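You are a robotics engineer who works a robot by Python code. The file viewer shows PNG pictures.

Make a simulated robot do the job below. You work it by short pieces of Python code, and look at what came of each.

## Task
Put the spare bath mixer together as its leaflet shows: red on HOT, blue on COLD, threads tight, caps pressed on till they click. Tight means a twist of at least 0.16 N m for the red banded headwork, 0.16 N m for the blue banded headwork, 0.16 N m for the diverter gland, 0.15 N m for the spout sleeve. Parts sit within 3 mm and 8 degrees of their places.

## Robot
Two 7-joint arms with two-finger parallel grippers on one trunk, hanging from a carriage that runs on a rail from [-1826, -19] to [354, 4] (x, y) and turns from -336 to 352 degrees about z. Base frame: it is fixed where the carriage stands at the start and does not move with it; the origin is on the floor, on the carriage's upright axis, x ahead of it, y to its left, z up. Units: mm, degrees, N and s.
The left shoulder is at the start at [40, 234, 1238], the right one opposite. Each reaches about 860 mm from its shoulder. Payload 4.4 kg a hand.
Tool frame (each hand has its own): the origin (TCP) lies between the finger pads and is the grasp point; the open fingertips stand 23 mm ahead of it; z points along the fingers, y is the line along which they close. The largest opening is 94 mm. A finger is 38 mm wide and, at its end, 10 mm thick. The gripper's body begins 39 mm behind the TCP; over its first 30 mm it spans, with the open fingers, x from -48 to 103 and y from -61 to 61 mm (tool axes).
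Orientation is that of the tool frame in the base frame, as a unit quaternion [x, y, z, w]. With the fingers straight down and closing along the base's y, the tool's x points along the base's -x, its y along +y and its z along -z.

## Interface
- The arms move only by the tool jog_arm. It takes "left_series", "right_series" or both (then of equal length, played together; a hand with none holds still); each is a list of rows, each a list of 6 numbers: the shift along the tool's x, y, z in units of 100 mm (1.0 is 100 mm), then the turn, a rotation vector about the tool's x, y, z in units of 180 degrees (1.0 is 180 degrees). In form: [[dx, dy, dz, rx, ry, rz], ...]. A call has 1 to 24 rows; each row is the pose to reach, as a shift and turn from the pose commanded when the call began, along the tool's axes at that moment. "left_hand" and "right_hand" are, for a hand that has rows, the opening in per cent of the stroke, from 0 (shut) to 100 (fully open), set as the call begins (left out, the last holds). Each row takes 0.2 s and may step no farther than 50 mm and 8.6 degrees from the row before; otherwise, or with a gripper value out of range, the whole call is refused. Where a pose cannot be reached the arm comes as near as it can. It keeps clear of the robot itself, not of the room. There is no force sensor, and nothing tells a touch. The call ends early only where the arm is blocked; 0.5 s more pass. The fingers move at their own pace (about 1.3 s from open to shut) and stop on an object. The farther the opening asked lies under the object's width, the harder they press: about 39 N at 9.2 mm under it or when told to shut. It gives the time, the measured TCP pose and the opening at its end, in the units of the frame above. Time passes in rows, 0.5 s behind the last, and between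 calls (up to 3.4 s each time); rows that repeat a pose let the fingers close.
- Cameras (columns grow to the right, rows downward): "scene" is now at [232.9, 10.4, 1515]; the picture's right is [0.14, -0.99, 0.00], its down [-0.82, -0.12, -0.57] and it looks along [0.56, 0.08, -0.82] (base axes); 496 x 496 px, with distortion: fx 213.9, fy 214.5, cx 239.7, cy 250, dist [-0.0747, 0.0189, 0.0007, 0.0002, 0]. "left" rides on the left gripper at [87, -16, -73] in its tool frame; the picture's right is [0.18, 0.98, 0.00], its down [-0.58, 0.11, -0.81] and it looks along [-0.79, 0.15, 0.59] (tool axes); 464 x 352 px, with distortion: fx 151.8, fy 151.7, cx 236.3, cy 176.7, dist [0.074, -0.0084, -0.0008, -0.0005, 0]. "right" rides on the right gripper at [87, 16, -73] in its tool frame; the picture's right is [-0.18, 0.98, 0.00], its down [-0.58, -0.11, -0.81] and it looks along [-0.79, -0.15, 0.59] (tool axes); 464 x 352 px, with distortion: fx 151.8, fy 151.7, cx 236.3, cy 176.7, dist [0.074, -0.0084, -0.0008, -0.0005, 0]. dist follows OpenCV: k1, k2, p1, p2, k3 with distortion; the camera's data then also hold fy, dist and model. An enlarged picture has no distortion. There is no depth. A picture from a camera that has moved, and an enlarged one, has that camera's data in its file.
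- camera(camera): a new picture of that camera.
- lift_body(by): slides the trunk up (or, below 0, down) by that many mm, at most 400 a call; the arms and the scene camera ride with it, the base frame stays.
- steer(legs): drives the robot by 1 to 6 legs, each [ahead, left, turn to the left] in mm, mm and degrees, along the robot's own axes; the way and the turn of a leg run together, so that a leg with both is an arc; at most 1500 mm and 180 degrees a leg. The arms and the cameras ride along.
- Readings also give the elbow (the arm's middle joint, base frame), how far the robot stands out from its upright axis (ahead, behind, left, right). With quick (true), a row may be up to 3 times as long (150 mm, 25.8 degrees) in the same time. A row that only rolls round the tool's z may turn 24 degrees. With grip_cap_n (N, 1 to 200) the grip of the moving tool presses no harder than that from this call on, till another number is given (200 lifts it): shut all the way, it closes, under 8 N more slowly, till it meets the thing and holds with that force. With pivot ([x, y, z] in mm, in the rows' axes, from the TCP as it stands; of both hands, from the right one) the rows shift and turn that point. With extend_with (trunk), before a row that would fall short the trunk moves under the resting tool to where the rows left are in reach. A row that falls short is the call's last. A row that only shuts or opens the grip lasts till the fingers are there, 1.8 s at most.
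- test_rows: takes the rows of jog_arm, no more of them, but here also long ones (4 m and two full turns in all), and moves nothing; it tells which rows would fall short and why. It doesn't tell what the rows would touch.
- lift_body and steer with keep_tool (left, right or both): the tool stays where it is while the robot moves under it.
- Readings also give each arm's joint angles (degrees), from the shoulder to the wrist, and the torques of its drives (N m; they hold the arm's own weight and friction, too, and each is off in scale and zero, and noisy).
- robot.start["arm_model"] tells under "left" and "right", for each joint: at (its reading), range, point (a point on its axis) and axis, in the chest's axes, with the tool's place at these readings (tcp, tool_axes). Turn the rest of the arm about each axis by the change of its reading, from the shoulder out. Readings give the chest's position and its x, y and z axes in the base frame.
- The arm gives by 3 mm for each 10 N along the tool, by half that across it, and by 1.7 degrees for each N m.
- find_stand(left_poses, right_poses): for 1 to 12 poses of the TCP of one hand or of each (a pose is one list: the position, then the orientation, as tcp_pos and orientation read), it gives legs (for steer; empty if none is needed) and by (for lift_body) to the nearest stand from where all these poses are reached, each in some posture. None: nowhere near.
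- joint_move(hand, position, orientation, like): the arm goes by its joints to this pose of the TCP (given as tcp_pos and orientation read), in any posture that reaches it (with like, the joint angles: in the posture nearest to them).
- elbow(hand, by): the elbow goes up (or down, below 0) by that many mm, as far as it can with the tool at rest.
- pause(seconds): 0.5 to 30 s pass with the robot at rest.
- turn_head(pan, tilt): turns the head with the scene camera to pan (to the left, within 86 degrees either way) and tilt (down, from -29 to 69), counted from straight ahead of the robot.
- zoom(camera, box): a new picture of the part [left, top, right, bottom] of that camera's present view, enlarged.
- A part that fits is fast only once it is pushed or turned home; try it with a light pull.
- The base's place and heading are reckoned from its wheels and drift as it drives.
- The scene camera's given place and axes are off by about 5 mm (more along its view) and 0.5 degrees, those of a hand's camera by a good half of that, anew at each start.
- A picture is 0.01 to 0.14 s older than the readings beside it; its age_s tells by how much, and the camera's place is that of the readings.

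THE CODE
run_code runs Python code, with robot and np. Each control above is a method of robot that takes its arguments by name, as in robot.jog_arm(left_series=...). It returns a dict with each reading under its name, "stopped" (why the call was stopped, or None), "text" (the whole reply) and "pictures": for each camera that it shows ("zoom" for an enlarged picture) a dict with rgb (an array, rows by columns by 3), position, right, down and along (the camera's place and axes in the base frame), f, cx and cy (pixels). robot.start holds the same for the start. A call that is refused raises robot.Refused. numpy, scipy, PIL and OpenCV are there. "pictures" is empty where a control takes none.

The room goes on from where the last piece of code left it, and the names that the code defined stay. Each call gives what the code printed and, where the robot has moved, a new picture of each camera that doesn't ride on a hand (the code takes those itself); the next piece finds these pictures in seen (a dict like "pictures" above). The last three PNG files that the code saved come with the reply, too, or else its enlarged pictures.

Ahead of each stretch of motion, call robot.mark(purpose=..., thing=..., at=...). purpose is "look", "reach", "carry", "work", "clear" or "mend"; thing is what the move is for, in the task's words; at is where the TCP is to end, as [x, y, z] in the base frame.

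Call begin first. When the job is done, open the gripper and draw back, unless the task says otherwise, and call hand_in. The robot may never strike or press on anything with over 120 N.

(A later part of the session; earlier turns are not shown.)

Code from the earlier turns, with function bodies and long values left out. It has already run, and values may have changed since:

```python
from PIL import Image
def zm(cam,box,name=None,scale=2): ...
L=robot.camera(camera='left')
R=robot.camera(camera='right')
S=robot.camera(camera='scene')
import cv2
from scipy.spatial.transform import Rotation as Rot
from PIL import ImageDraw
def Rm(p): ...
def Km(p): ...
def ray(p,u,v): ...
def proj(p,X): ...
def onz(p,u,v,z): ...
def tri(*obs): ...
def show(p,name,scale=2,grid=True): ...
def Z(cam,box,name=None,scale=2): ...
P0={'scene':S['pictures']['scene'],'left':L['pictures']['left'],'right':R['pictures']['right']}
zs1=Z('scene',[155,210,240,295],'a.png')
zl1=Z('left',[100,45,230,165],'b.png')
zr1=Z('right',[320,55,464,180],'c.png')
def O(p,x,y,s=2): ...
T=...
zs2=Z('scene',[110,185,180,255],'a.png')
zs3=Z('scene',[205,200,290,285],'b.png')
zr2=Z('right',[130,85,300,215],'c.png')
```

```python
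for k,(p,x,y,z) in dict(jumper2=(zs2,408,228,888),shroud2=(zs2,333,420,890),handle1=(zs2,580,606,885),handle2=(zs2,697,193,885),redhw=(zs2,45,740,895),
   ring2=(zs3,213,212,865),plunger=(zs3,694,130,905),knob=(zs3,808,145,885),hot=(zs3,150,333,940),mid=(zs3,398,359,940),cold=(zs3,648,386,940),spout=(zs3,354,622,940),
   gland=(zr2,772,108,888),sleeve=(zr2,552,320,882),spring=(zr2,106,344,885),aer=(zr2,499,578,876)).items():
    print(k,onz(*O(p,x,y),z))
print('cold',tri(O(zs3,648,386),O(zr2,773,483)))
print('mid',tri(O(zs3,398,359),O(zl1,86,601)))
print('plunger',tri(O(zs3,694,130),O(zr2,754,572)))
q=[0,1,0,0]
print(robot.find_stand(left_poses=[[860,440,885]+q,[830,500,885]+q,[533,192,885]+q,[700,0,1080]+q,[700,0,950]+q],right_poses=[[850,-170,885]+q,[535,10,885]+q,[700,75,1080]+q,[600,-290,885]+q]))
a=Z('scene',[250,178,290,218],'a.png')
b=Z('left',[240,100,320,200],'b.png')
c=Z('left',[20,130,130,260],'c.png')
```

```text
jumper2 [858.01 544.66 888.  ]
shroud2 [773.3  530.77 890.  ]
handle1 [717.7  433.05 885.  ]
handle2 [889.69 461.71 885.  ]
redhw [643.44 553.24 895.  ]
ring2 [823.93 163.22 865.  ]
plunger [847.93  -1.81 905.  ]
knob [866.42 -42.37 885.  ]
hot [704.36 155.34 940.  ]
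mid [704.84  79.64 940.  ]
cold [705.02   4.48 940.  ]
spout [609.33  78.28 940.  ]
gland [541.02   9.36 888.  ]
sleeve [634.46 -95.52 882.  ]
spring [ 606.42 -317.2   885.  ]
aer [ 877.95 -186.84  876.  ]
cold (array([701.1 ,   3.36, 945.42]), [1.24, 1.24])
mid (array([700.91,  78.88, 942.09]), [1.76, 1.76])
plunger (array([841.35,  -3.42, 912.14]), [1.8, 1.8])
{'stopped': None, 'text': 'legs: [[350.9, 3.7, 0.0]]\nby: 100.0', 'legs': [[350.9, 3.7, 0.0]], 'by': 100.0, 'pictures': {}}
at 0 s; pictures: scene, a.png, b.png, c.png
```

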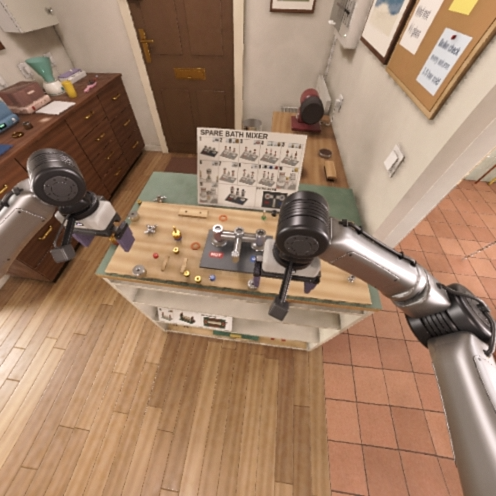

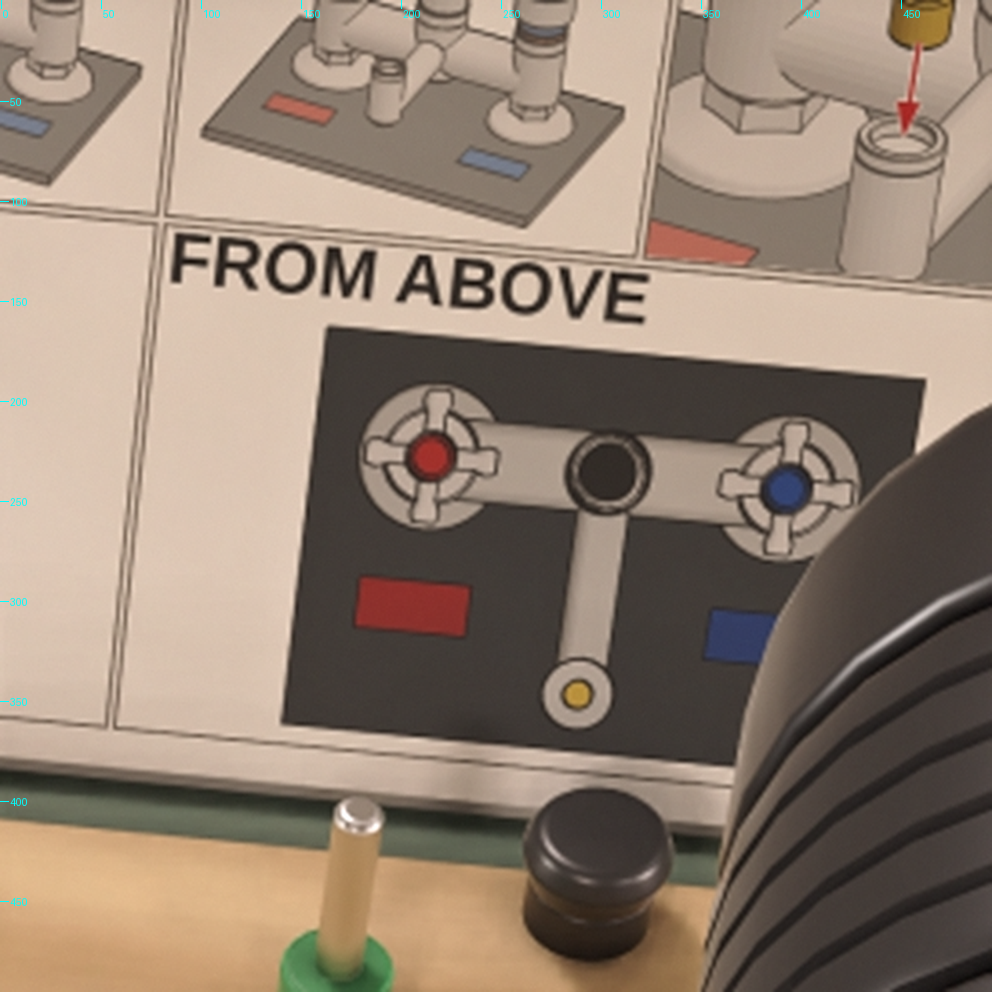

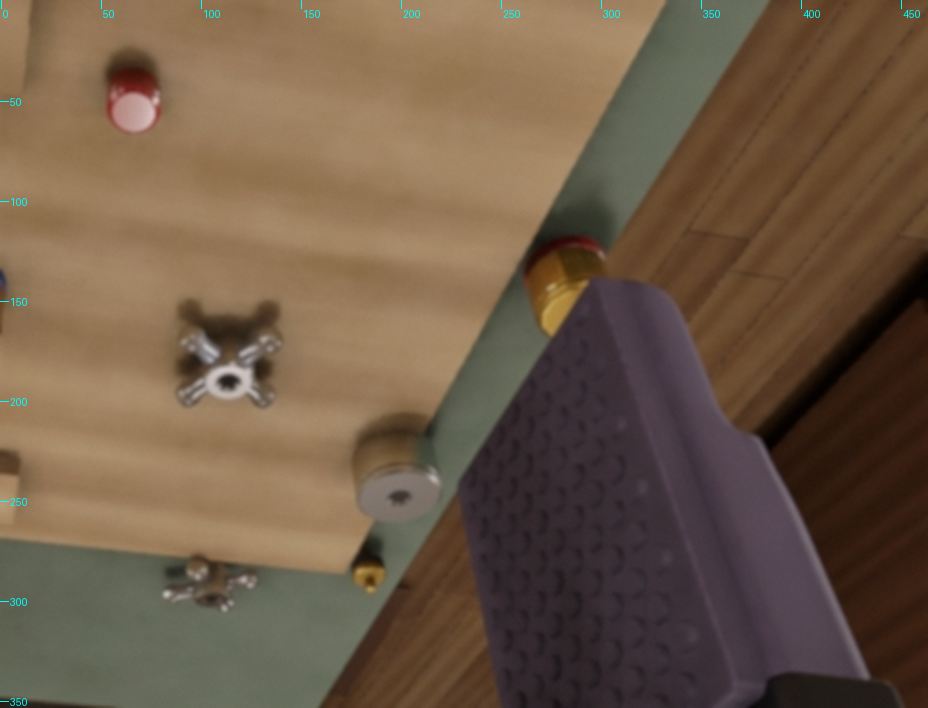

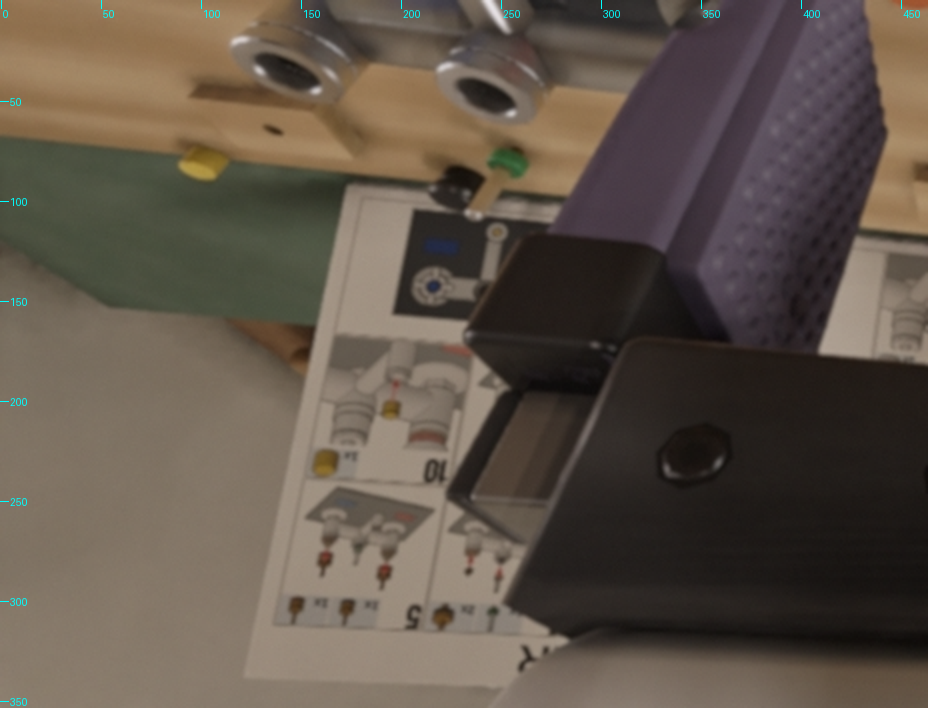

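```python
from scipy.optimize import least_squares
AM=robot.start['arm_model']
def fk(hand,q):
    m=AM[hand]; R=np.eye(3); t=np.zeros(3); pts=[]
    for i in range(7):
        p=np.array(m['point'][i]); a=np.array(m['axis'][i]); a=a/np.linalg.norm(a)
        pts.append(R@p+t)
        Ri=Rot.from_rotvec(a*np.radians(q[i]-m['at'][i])).as_matrix()
        t=R@(p-Ri@p)+t; R=R@Ri
    return R@np.array(m['tcp'])+t, R@np.array(m['tool_axes']).T, pts
RD=np.diag([-1.,1,-1])
def Rtool(yaw=0,pitch=0,roll=0):
    # yaw about base z (ccw from above); pitch>0: fingers lean forward (away from camera side)
    return Rot.from_euler('z',yaw,degrees=True).as_matrix()@Rot.from_euler('y',-pitch,degrees=True).as_matrix()@Rot.from_euler('x',roll,degrees=True).as_matrix()@RD
def ik(hand,pos,R,chest,q0=None):
    m=AM[hand]; lo,hi=np.array(m['range']).T; q0=np.clip(np.array(m['at'] if q0 is None else q0),lo+1,hi-1)
    def f(q):
        p,Rr,_=fk(hand,q)
        return np.r_[p+chest-pos,Rot.from_matrix(Rr@R.T).as_rotvec()*300,0.3*((q-(lo+hi)/2)/((hi-lo)/2))**3]
    s=least_squares(f,q0,bounds=(lo,hi),max_nfev=60); return s.x,np.linalg.norm(s.fun[:6])
poses={'left':[[885,458,885],[852,540,885],[533,192,885],[540,390,885],[702,4,1100],[702,4,950],[702,155,1100],[702,155,950]],'right':[[875,-187,885],[538,10,885],[702,79,1080],[702,79,950],[604,-317,885],[607,78,950],[860,-42,885]]}
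for cx,cz in ((300,1238),(300,1338),(345,1338)):
    print(cx,cz)
    for h in poses:
        for p in poses[h]:
            q,e=ik(h,np.array(p,float),RD,np.array([cx,0,cz])); print(' ',h,p,q.round(),round(e,1),(fk(h,q)[2][3]+[cx,0,cz]).round())
print('leaf BR',onz(*O(c,347,184),863))
print('leaf BL',onz(P0['scene'],197.5,204,863))
o,d=ray(*O(c,244,677)); print(tri(O(c,244,677),(P0['scene'],307,135)))
```

```text
300 1238
  left [885, 458, 885] [ 54.  49. -59.  67.  68. -84.  13.] 0.0 [ 564.  500. 1095.]
  left [852, 540, 885] [ 48.  55. -50.  64.  68. -84.   3.] 0.0 [ 529.  526. 1095.]
  left [533, 192, 885] [ 46.  54. -90. 144.  46. -90.  90.] 4.5 [ 517.  517. 1065.]
  left [540, 390, 885] [ 11.  90. -54. 137.  55. -62.  56.] 0.0 [ 363.  609. 1214.]
  left [702, 4, 1100] [ 103.   19. -100.  115.   99.  -80.   94.] 0.0 [ 696.  327. 1315.]
  left [702, 4, 950] [ 74.  19. -94. 112.  73. -87.  93.] 0.0 [ 690.  330. 1138.]
  left [702, 155, 1100] [ 99.  44. -96. 127.  95. -86.  82.] 0.0 [ 627.  473. 1280.]
  left [702, 155, 950] [ 64.  43. -81. 123.  69. -92.  78.] 0.0 [ 606.  468. 1111.]
  right [875, -187, 885] [ 59.  31. -71.  82.  64. -88.  47.] 0.0 [ 631. -404. 1072.]
  right [538, 10, 885] [  62.   13. -104.  128.   56.  -92.  117.] 0.0 [ 663. -292. 1055.]
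  right [702, 79, 1080] [ 93.   7. -92. 105.  92. -87.  98.] 0.0 [ 715. -247. 1255.]
  right [702, 79, 950] [ 73.   7. -92. 101.  72. -89.  95.] 0.0 [ 698. -248. 1125.]
  right [604, -317, 885] [ 32.  72. -65. 134.  57. -79.  61.] 0.0 [ 428. -581. 1124.]
  right [607, 78, 950] [ 73.   5. -97. 115.  71. -90. 111.] 0.0 [ 698. -236. 1122.]
  right [860, -42, 885] [ 65.  16. -82.  77.  66. -85.  60.] 0.0 [ 676. -309. 1086.]
300 1338
  left [885, 458, 885] [ 49.  41. -59.  52.  65. -73.   6.] 0.0 [ 576.  461. 1153.]
  left [852, 540, 885] [ 44.  46. -51.  49.  65. -73.  -4.] 0.0 [ 547.  488. 1154.]
  left [533, 192, 885] [ 24.  51. -79. 131.  33. -85.  78.] 0.0 [ 452.  504. 1101.]
  left [540, 390, 885] [  9.  78. -62. 124.  45. -58.  55.] 0.0 [ 371.  595. 1238.]
  left [702, 4, 1100] [  89.   19. -102.  114.   84.  -79.   96.] 0.0 [ 705.  325. 1327.]
  left [702, 4, 950] [ 66.  18. -99. 103.  63. -80.  89.] 0.0 [ 671.  322. 1183.]
  left [702, 155, 1100] [ 72.  44. -83. 126.  76. -93.  81.] 0.0 [ 619.  471. 1253.]
  left [702, 155, 950] [ 52.  41. -82. 114.  57. -86.  73.] 0.0 [ 581.  456. 1153.]
  right [875, -187, 885] [ 50.  26. -69.  70.  56. -79.  40.] 0.0 [ 616. -372. 1123.]
  right [538, 10, 885] [  46.   16. -102.  115.   41.  -89.  105.] 0.0 [ 600. -309. 1078.]
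  right [702, 79, 1080] [ 80.   7. -96. 103.  79. -86.  97.] 0.0 [ 710. -246. 1273.]
  right [702, 79, 950] [ 57.   6. -89.  93.  58. -89.  87.] 0.0 [ 657. -244. 1136.]
  right [604, -317, 885] [ 28.  65. -73. 121.  47. -70.  60.] 0.0 [ 434. -562. 1180.]
  right [607, 78, 950] [  61.    6. -101.  107.   58.  -86.  105.] 0.0 [ 665. -242. 1150.]
  right [860, -42, 885] [ 58.  12. -84.  64.  61. -76.  55.] 0.0 [ 657. -280. 1141.]
345 1338
  left [885, 458, 885] [ 40.  47. -51.  67.  61. -76.  11.] 0.0 [ 574.  493. 1141.]
  left [852, 540, 885] [ 36.  53. -47.  63.  65. -73.   2.] 0.0 [ 543.  521. 1153.]
  left [533, 192, 885] [ 21.  52. -84. 135.  26. -85.  83.] 0.0 [ 481.  510. 1102.]
  left [540, 390, 885] [  4.  82. -64. 128.  38. -54.  62.] 0.0 [ 404.  601. 1257.]
  left [702, 4, 1100] [ 83.  19. -97. 121.  80. -86. 103.] 0.0 [ 746.  327. 1291.]
  left [702, 4, 950] [ 56.  19. -92. 110.  56. -89.  92.] 0.0 [ 687.  330. 1136.]
  left [702, 155, 1100] [ 68.  45. -80. 134.  74. -96.  87.] 0.0 [ 652.  477. 1234.]
  left [702, 155, 950] [ 49.  43. -83. 122.  53. -87.  78.] 0.0 [ 609.  467. 1145.]
  right [875, -187, 885] [ 46.  31. -67.  82.  54. -82.  46.] 0.0 [ 635. -400. 1111.]
  right [538, 10, 885] [  42.   15. -105.  119.   37.  -92.  109.] 0.0 [ 628. -304. 1060.]
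  right [702, 79, 1080] [ 77.   6. -94. 110.  76. -90. 104.] 0.0 [ 751. -244. 1251.]
  right [702, 79, 950] [ 63.   6. -99. 100.  61. -84.  98.] 0.0 [ 717. -244. 1162.]
  right [604, -317, 885] [ 20.  68. -70. 126.  42. -69.  63.] 0.0 [ 452. -571. 1185.]
  right [607, 78, 950] [  58.    5. -102.  112.   55.  -90.  111.] 0.0 [ 699. -235. 1131.]
  right [860, -42, 885] [ 57.  16. -87.  76.  60. -77.  63.] 0.0 [ 693. -309. 1136.]
leaf BR [ 885.91 -117.1   863.  ]
leaf BL [890.78 290.14 863.  ]
(array([1053.43, -129.11, 1113.18]), [4.05, 4.05])
at 0 s; pictures: none, as the robot has not moved
```

```python
robot.mark(purpose='reach',thing='mixer parts on the bench',at=[769,354,1141])
r=robot.lift_body(by=80,keep_tool='both'); print(r['text'])
r=robot.steer(legs=[[290,3,0]]); print(r['text'])
ST=r
```

```text
time: 1.8
left_tcp_pos: [479.0, 354.2, 1140.6]
left_orientation: [-0.001, 1.0, 0.0, 0.0]
left_grip_width: 94.1
left_joint angles: [57.0, 59.5, -49.1, 109.6, 78.3, -106.1, 42.7]
left_joint torques: [21.44, 8.61, 5.76, 3.82, 0.05, -0.03, -0.03]
left_elbow: [229.3, 545.6, 1217.4]
right_tcp_pos: [445.7, -50.9, 1122.1]
right_orientation: [0.0, 1.0, 0.0, 0.0]
right_grip_width: 94.0
right_joint angles: [66.8, 22.9, -67.7, 111.7, 74.0, -109.1, 81.9]
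right_joint torques: [22.24, 1.14, 8.63, 1.61, 0.28, 0.13, 0.26]
right_elbow: [370.6, -355.8, 1186.3]
trunk travel left (down, up): [-455.0, 315.0]
robot x, y, heading: [-1.1, -2.4, -0.1]
stands out: [534.0, 94.0, 627.0, 425.0]
chest position: [1.5, -0.5, 1314.8]
chest axes: [[1.0, 0.0, 0.0], [0.0, 1.0, 0.0], [0.0, 0.0, 1.0]]
head pan, tilt: [8.1, 55.5]
time: 4.3
left_tcp_pos: [770.4, 358.5, 1140.0]
left_orientation: [-0.002, 1.0, 0.0, 0.0]
left_grip_width: 94.1
left_joint angles: [57.1, 59.5, -49.1, 109.7, 78.3, -106.1, 42.7]
left_joint torques: [20.85, 8.54, 5.78, 3.6, 0.04, 0.11, -0.07]
left_elbow: [517.0, 547.2, 1217.4]
right_tcp_pos: [736.3, -46.8, 1122.8]
right_orientation: [-0.001, 1.0, 0.0, -0.001]
right_grip_width: 94.0
right_joint angles: [66.8, 22.9, -67.7, 111.8, 74.0, -109.1, 81.9]
right_joint torques: [21.89, 1.78, 8.82, 1.26, 0.26, 0.19, 0.19]
right_elbow: [663.6, -352.6, 1188.1]
trunk travel left (down, up): [-452.0, 318.0]
robot x, y, heading: [289.9, -1.2, 0.1]
stands out: [534.0, 94.0, 627.0, 425.0]
chest position: [290.8, 4.5, 1314.8]
chest axes: [[1.0, 0.003, -0.0002], [-0.003, 1.0, 0.0], [0.0002, 0.0, 1.0]]
head pan, tilt: [8.1, 55.5]
at 4 s; pictures: scene
```

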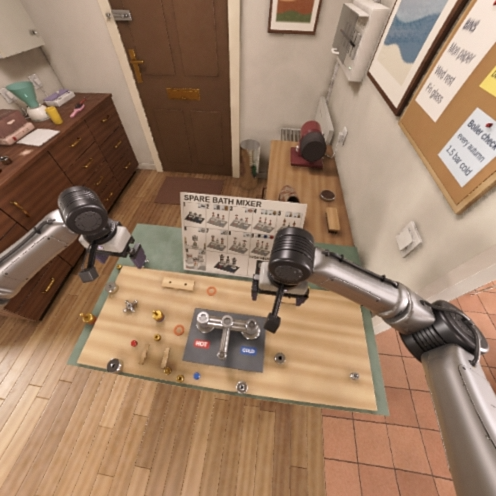

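```python
PICS={}
def cam(name,tag=None):
    p=robot.camera(camera=name)['pictures'][name]; p['cam']=name; CUR[name]=p
    if tag: PICS[tag]=p
    return p
CUR={}
def snap(name,X,half=None,tag=None,fn=None,mag=6,scale=2):
    p=CUR[name]; H,W=p['rgb'].shape[:2]; u,v=proj(p,X)
    if half is not None:
        X=np.array(X,float); pts=proj(p,[X+half*np.array(p['right'])*s for s in(-1,1)]); w=abs(pts[1,0]-pts[0,0])
    else: w=W/mag
    w=min(w,W); h=w*H/W
    l=np.clip(u-w/2,0,W-w); t=np.clip(v-h/2,0,H-h)
    z=Z(name,[l,t,l+w,t+h]); z['cam']=name
    if tag: PICS[tag]=z
    if fn: show(z,fn,scale)
    return z
for n in ('scene','left','right'): cam(n,'s1_'+n)
def toolframe(r,h): return np.array(r[h+'_tcp_pos'],float),Rot.from_quat(r[h+'_orientation']).as_matrix()
for h in('left','right'):
    t,Rr=toolframe(ST,h); print(h,Rr.T@(CUR[h]['position']-t), (Rm(CUR[h])@Rr).round(4).tolist())
    t,Rr=toolframe(robot.start,h); print(h,Rr.T@(P0[h]['position']-t), (Rm(P0[h])@Rr).round(4).tolist())
snap('scene',[660,80,930],tag='s1_mix',fn='a.png')
show(CUR['left'],'b.png'); show(CUR['right'],'c.png')
```

```text
left [ 88.46 -15.75 -72.6 ] [[0.1836, 0.983, 0.0006], [-0.5816, 0.1091, -0.8061], [-0.7925, 0.1476, 0.5917]]
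left [ 85.93 -16.93 -71.2 ] [[0.1819, 0.9833, -0.0003], [-0.5816, 0.1073, -0.8064], [-0.7929, 0.1469, 0.5914]]
right [ 87.91  18.68 -72.62] [[-0.1827, 0.9832, 0.0005], [-0.58, -0.1074, -0.8075], [-0.7939, -0.1478, 0.5898]]
right [ 88.2  19.3 -73.8] [[-0.1837, 0.983, 0.0003], [-0.5798, -0.1081, -0.8076], [-0.7938, -0.1485, 0.5898]]
at 4 s; pictures: a.png, b.png, c.png
```

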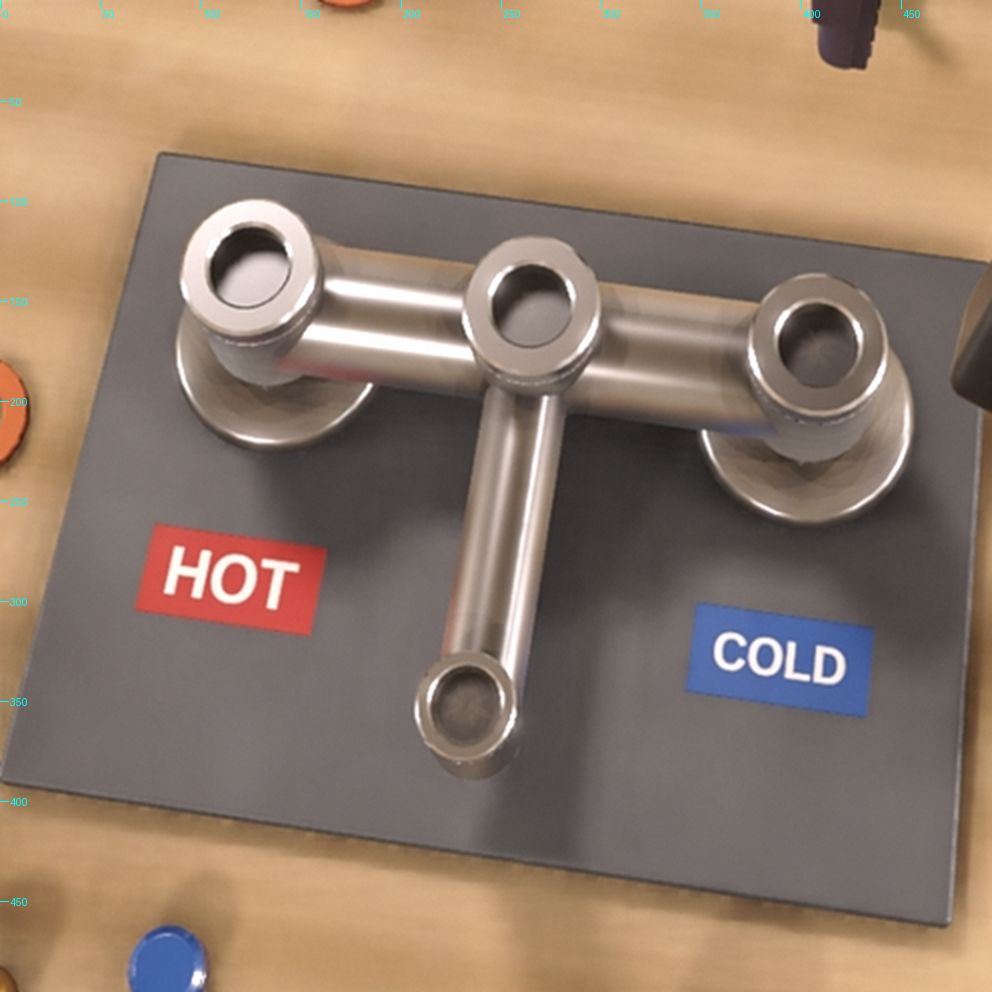

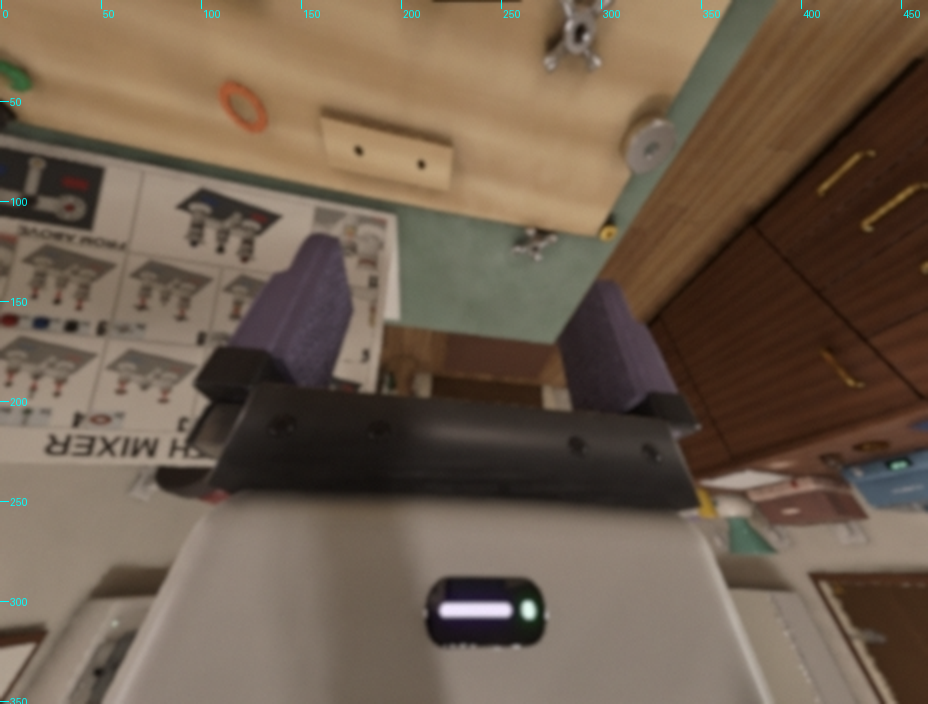

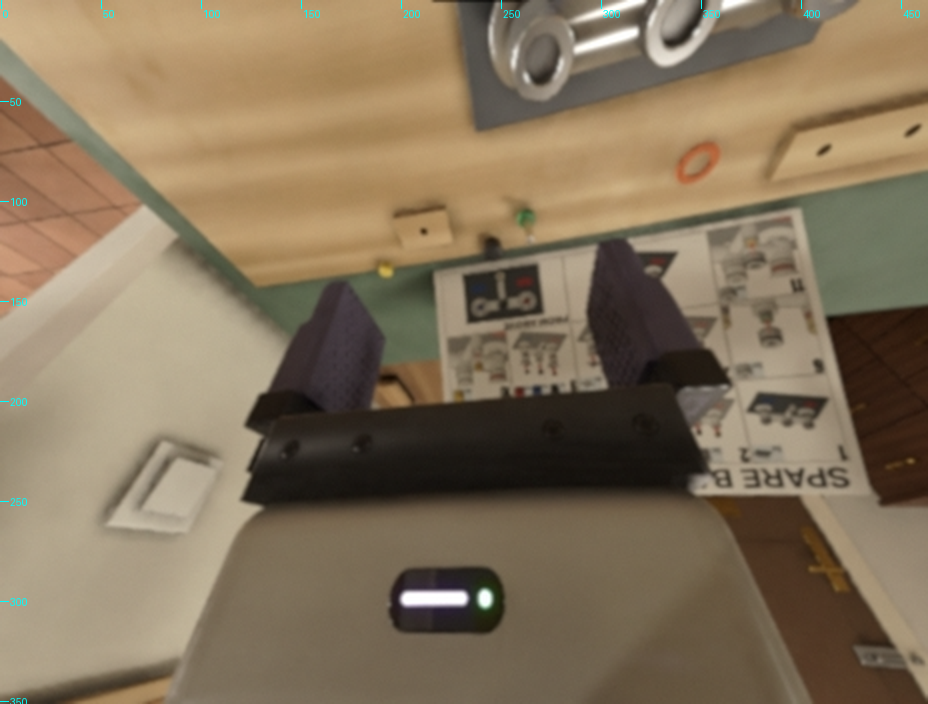

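```python
from scipy.ndimage import map_coordinates, gaussian_filter
def circ(c,r,ang,ax=None):
    a=np.radians(ang); 
    if ax is None: return np.array(c,float)+r*np.c_[np.cos(a),np.sin(a),0*a]
    ax=np.array(ax,float)/np.linalg.norm(ax); e1=np.array([1.,0,0]); e1=e1-ax*(e1@ax); e1/=np.linalg.norm(e1); e2=np.cross(ax,e1)
    return np.array(c,float)+r*(np.outer(np.cos(a),e1)+np.outer(np.sin(a),e2))
def sample(p,uv,sig=0.7):
    key='_g%.1f'%sig
    if key not in p: p[key]=np.stack([gaussian_filter(p['rgb'][...,k].astype(float),sig) for k in range(3)],-1)
    g=p[key]; return np.stack([map_coordinates(g[...,k],[uv[...,1],uv[...,0]],order=1,mode='nearest') for k in range(3)],-1)
def edgepts(p,uv,nrm,w=4,minG=4,sig=0.7):
    s=np.arange(-w,w+.01,.25); pts=uv[:,None,:]+s[None,:,None]*nrm[:,None,:]
    I=sample(p,pts,sig); G=np.linalg.norm(I[:,4:]-I[:,:-4],axis=-1); ss=s[2:-2]
    Gw=G*np.exp(-0.5*(ss/(w*0.9))**2); k=Gw.argmax(1); out=[]
    H,W=p['rgb'].shape[:2]
    for i,j in enumerate(k):
        # climb to local max of G
        while 0<j<len(ss)-1 and (G[i,j+1]>G[i,j] or G[i,j-1]>G[i,j]): j+= 1 if G[i,j+1]>G[i,j-1] else -1
        if j==0 or j==len(ss)-1 or G[i,j]<minG: continue
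        a,b,c_=G[i,j-1:j+2]; d=0.5*(a-c_)/(a-2*b+c_-1e-9); q=uv[i]+nrm[i]*(ss[j]+d*.25)
        if 1<q[0]<W-2 and 1<q[1]<H-2: out.append(q)
    return np.array(out).reshape(-1,2)
def cedges(p,c,r,rng=(0,360),w=4,n=None,minG=4,ax=None):
    ang=np.arange(rng[0],rng[1],4.); uv=proj(p,circ(c,r,ang,ax)); t=proj(p,circ(c,r,ang+1,ax))-proj(p,circ(c,r,ang-1,ax))
    t/=np.linalg.norm(t,axis=1)[:,None]; return edgepts(p,uv,np.c_[t[:,1],-t[:,0]],w,minG)
def rays(p,uv):
    uv=np.array(uv,float).reshape(-1,2)
    if p.get('dist') is not None: x=cv2.undistortPointsIter(uv[:,None],Km(p),np.array(p['dist'],float),None,None,(3,100,1e-9))[:,0]
    else: x=(uv-[p['cx'],p['cy']])/p['f']
    return np.c_[x,np.ones(len(x))]
def cres(o,Rc,xr,c,r,f):
    # pixel (Sampson) distance of camera-frame rays xr to horizontal circle
    d=xr@Rc; h=c[2]-o[2]; t=h/d[:,2]; q=o[:2]+d[:,:2]*t[:,None]-c[:2]; rho=np.linalg.norm(q,axis=1); u=q/rho[:,None]
    g=[]
    for k in (0,1):
        e=Rc[k]; dq=t[:,None]*(e[:2][None]-d[:,:2]*(e[2]/d[:,2])[:,None]); g.append((dq*u).sum(1))
    return (rho-r)/np.hypot(*g)*f
def fitc(p,c,r,free='xyr',rng=(0,360),ws=(6,3,2),minG=4):
    v=np.r_[c,r].astype(float); idx=['xyzr'.index(k) for k in free]
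    rngs=[rng] if np.ndim(rng)==1 else rng
    for w in ws:
        E=np.vstack([cedges(p,v[:3],v[3],g,w,minG=minG) for g in rngs]); xr=rays(p,E)
        def f(x):
            u=v.copy(); u[idx]=x; return cres(np.array(p['position']),Rm(p),xr,u[:3],u[3],p['f'])
        s=least_squares(f,v[idx],loss='cauchy',f_scale=0.5); v[idx]=s.x
    res=f(v[idx]); return v,E[np.abs(res)<1.0],float(np.median(np.abs(res)))
def overlay(p,fn,circs=(),pts=(),scale=2,lines=(),crop=None):
    im=Image.fromarray(p['rgb']); im=im.resize((int(im.width*scale),int(im.height*scale)),Image.LANCZOS); d=ImageDraw.Draw(im)
    for cc in circs:
        uv=(proj(p,circ(cc[:3],cc[3],np.arange(0,360,5.)))+.5)*scale
        for q in uv: d.ellipse([q[0]-.8,q[1]-.8,q[0]+.8,q[1]+.8],fill=(0,255,0))
    for E in pts:
        for q in (np.array(E).reshape(-1,2)+.5)*scale: d.ellipse([q[0]-1,q[1]-1,q[0]+1,q[1]+1],fill=(255,0,255))
    for l in lines:
        d.line([tuple(q) for q in (proj(p,l)+.5)*scale],fill=(0,255,255))
    if fn: im.save(fn)
    return im
p=PICS['s1_mix']; cs=[];Es=[]
for k,xy in dict(hot=(252,268),mid=(533,306),cold=(818,344),spout=(467,706)).items():
    c0=onz(*O(p,*xy),943); v,E,e=fitc(p,c0,18.5 if k!='spout' else 13); print(k,v,len(E),e); cs.append(v)
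    v2,E,e=fitc(p,v[:3],10.5 if k!='spout' else 9,ws=(2,1.5)); print('   in',v2,len(E),e); cs.append(v2)
overlay(p,'a.png',cs)
snap('right',cs[4][:3]+[5,0,0],tag='s1r_cold',fn='b.png')
snap('right',[845,-20,880],tag='s1r_pl',fn='c.png')
```

```text
hot [701.29 153.8  943.    17.75] 79 0.21409985080332872
   in [701.6  153.98 943.    10.28] 81 0.15926732388118273
mid [702.21  78.92 943.    17.9 ] 79 0.2599610684856529
   in [701.83  78.72 943.    10.73] 79 0.3483469702714059
cold [703.17   4.18 943.    18.05] 83 0.13621423110210712
   in [703.05   4.15 943.    10.33] 75 0.16637790387217638
spout [607.25  77.8  943.    12.01] 81 0.29936880975807245
   in [607.21  77.7  943.     8.54] 84 0.281789177183673
at 4 s; pictures: a.png, b.png, c.png
```

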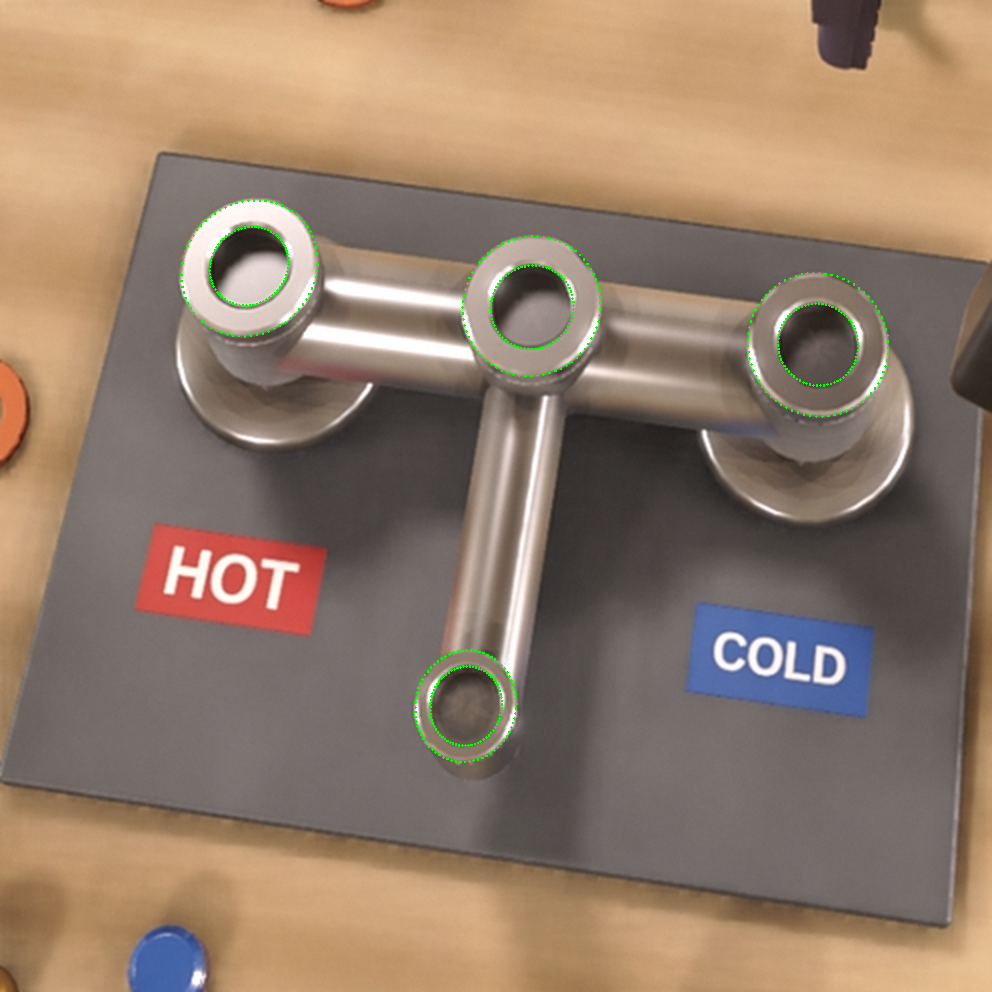

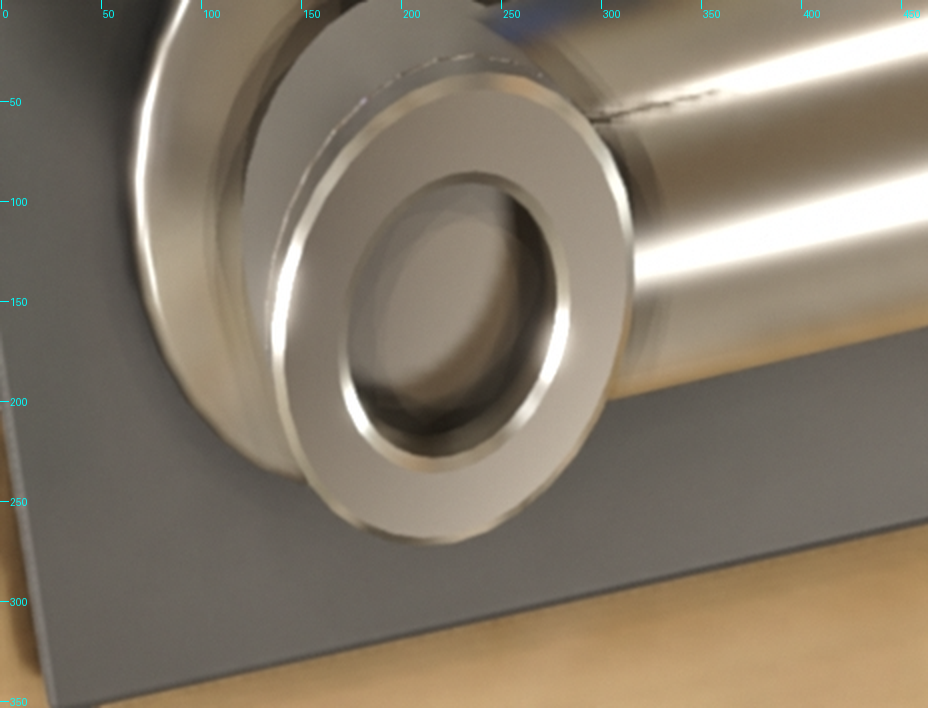

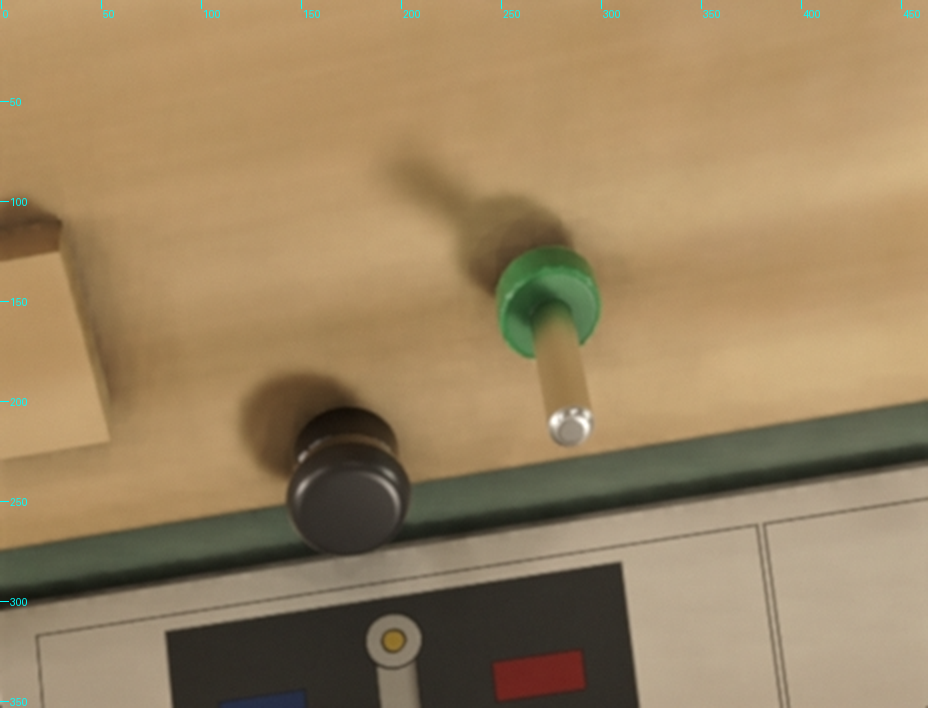

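```python
snap('scene',[620,270,870],tag='s1_a',fn='a.png')
snap('scene',[700,470,870],tag='s1_b',fn='b.png',mag=5)
snap('scene',[590,-170,870],tag='s1_c',fn='c.png',mag=3.6)
snap('scene',[850,480,870],tag='s1_d'); snap('scene',[830,240,870],tag='s1_e'); snap('scene',[570,-40,870],tag='s1_f'); snap('scene',[604,-310,870],tag='s1_g');
snap('left',[820,163,865],tag='s1l_ring2'); snap('left',[830,280,872],tag='s1l_block',mag=5); snap('left',[840,510,880],tag='s1l_far',mag=5);snap('left',[715,430,880],tag='s1l_h1',mag=5)
snap('right',[820,163,865],tag='s1r_ring2'); snap('right',[830,280,872],tag='s1r_block',mag=5); snap('right',[850,-150,872],tag='s1r_aer'); _=snap('right',[705,79,943],tag='s1r_mid',mag=5)
```

```text
at 4 s; pictures: a.png, b.png, c.png
```

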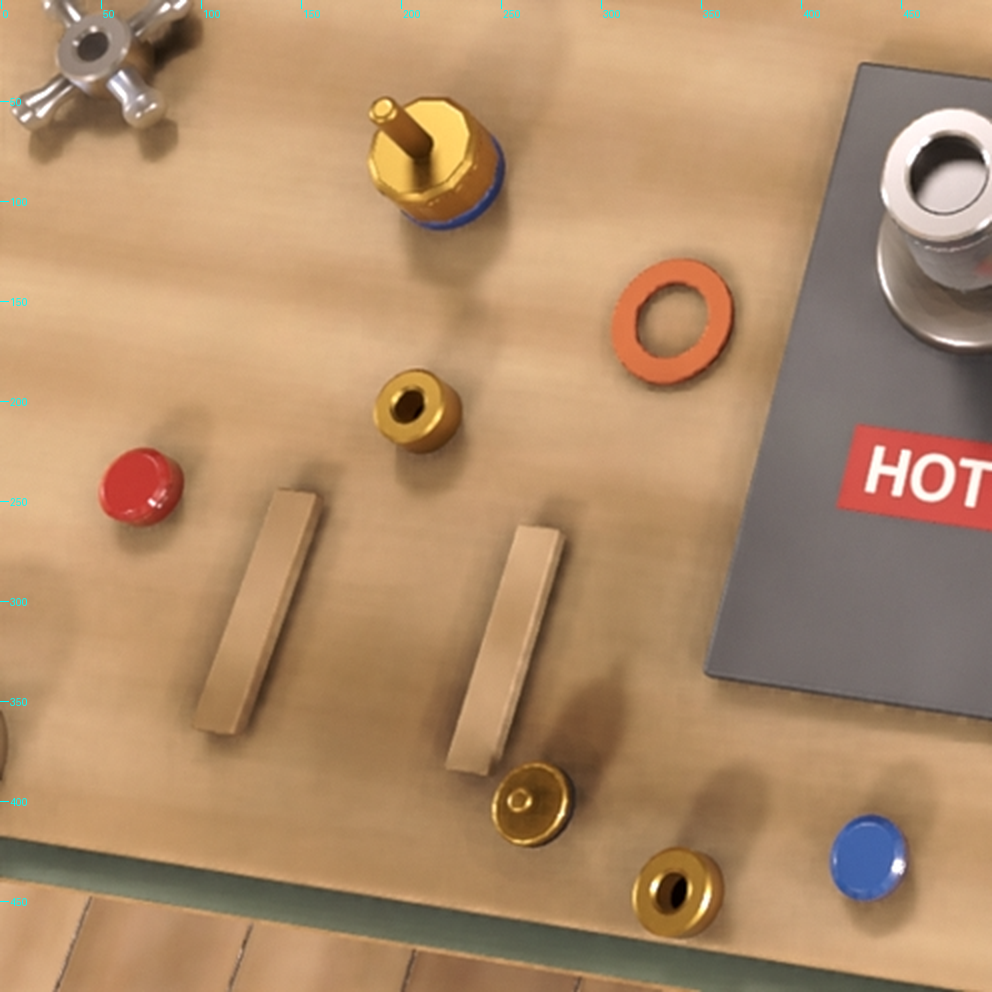

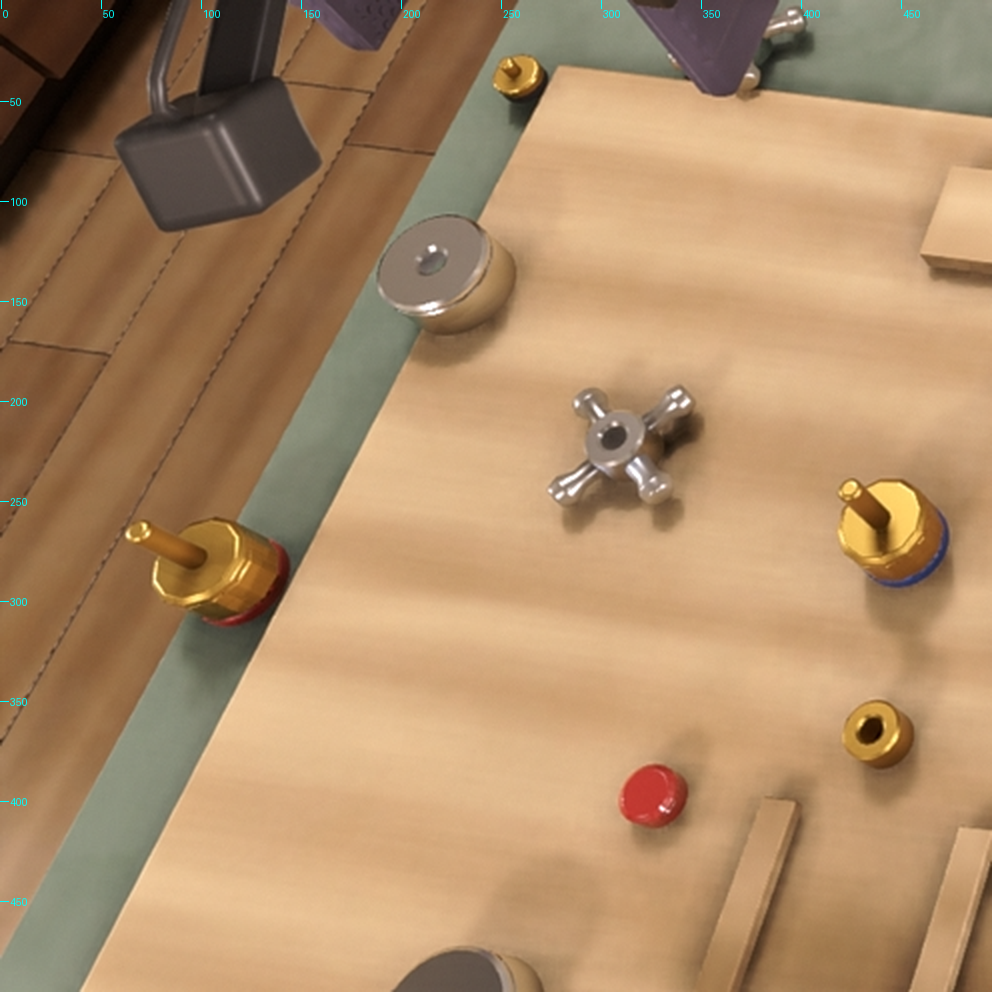

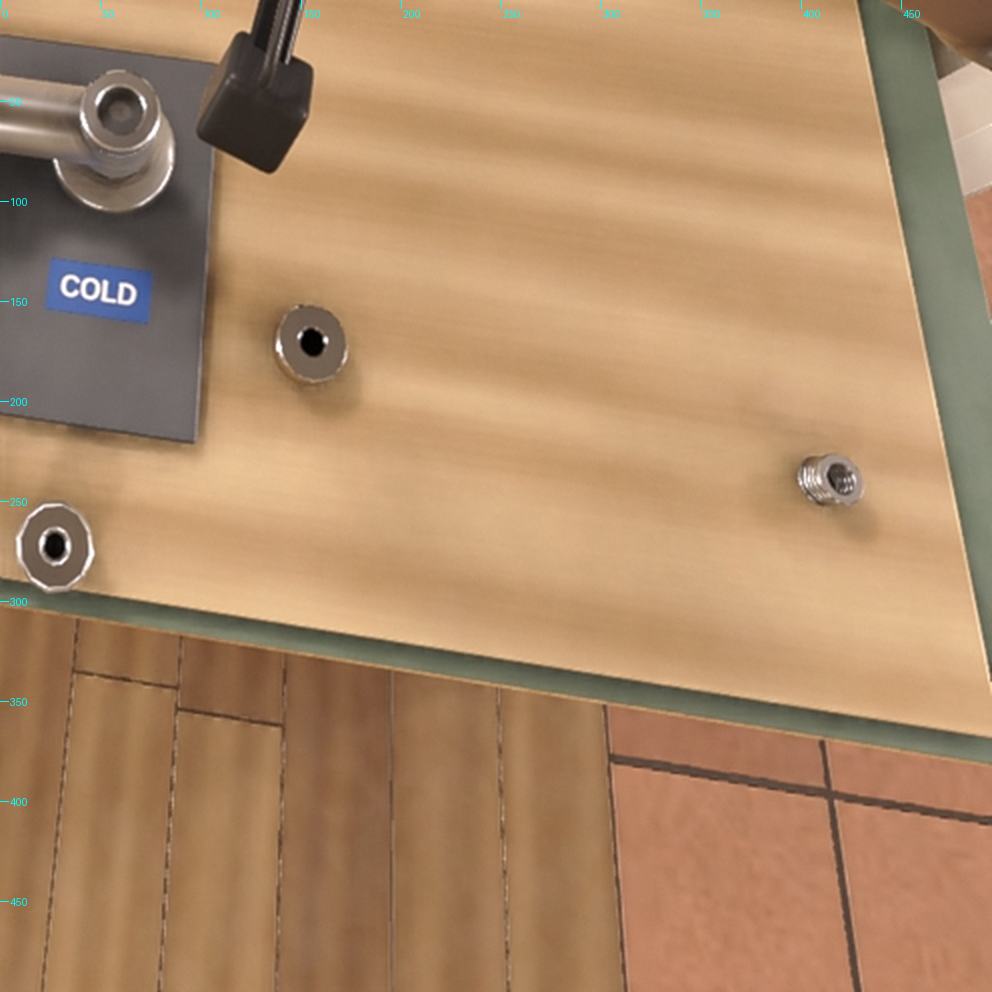

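```python
def toolpic(p,h,Rct=None,pos=None):
    # same picture, with camera pose given in the tool frame
    q={k:v for k,v in p.items()}; q['position']=np.array(CT[h]['pos'] if pos is None else pos); M=CT[h]['R'] if Rct is None else Rct
    q['right'],q['down'],q['along']=M; return q
def orth(M): u,s,vt=np.linalg.svd(M); return u@vt
CT={'left':dict(pos=np.array([87.2,-16.3,-72.]),R=orth(np.array([[0.1828,0.9831,0.0001],[-0.5816,0.1082,-0.8062],[-0.7927,0.1473,0.5916]]))),
    'right':dict(pos=np.array([88.,19.,-73.2]),R=orth(np.array([[-0.1832,0.9831,0.0004],[-0.5799,-0.1078,-0.8076],[-0.7938,-0.1482,0.5898]])))}
CT0={h:{k:v.copy() for k,v in CT[h].items()} for h in CT}
def fing(y): return [[19,y,-19],[19,y,23],[-19,y,23],[-19,y,-19]]
FZ={}
ims=[]
for h in('left','right'):
    row=[]
    for s in(-1,1):
        u,v=proj(toolpic(CUR[h],h),[5,s*48,3]); w=130; hh=w*352/464
        z=Z(h,[u-w/2,v-hh/2,u+w/2,v+hh/2]); FZ[h,s]=z
        row.append(np.array(overlay(toolpic(z,h),None,lines=[fing(s*47.05)],scale=2)))
    Image.fromarray(np.hstack(row)).save(h+'_f.png')
```

```text
at 4 s; pictures: left_f.png, right_f.png
```

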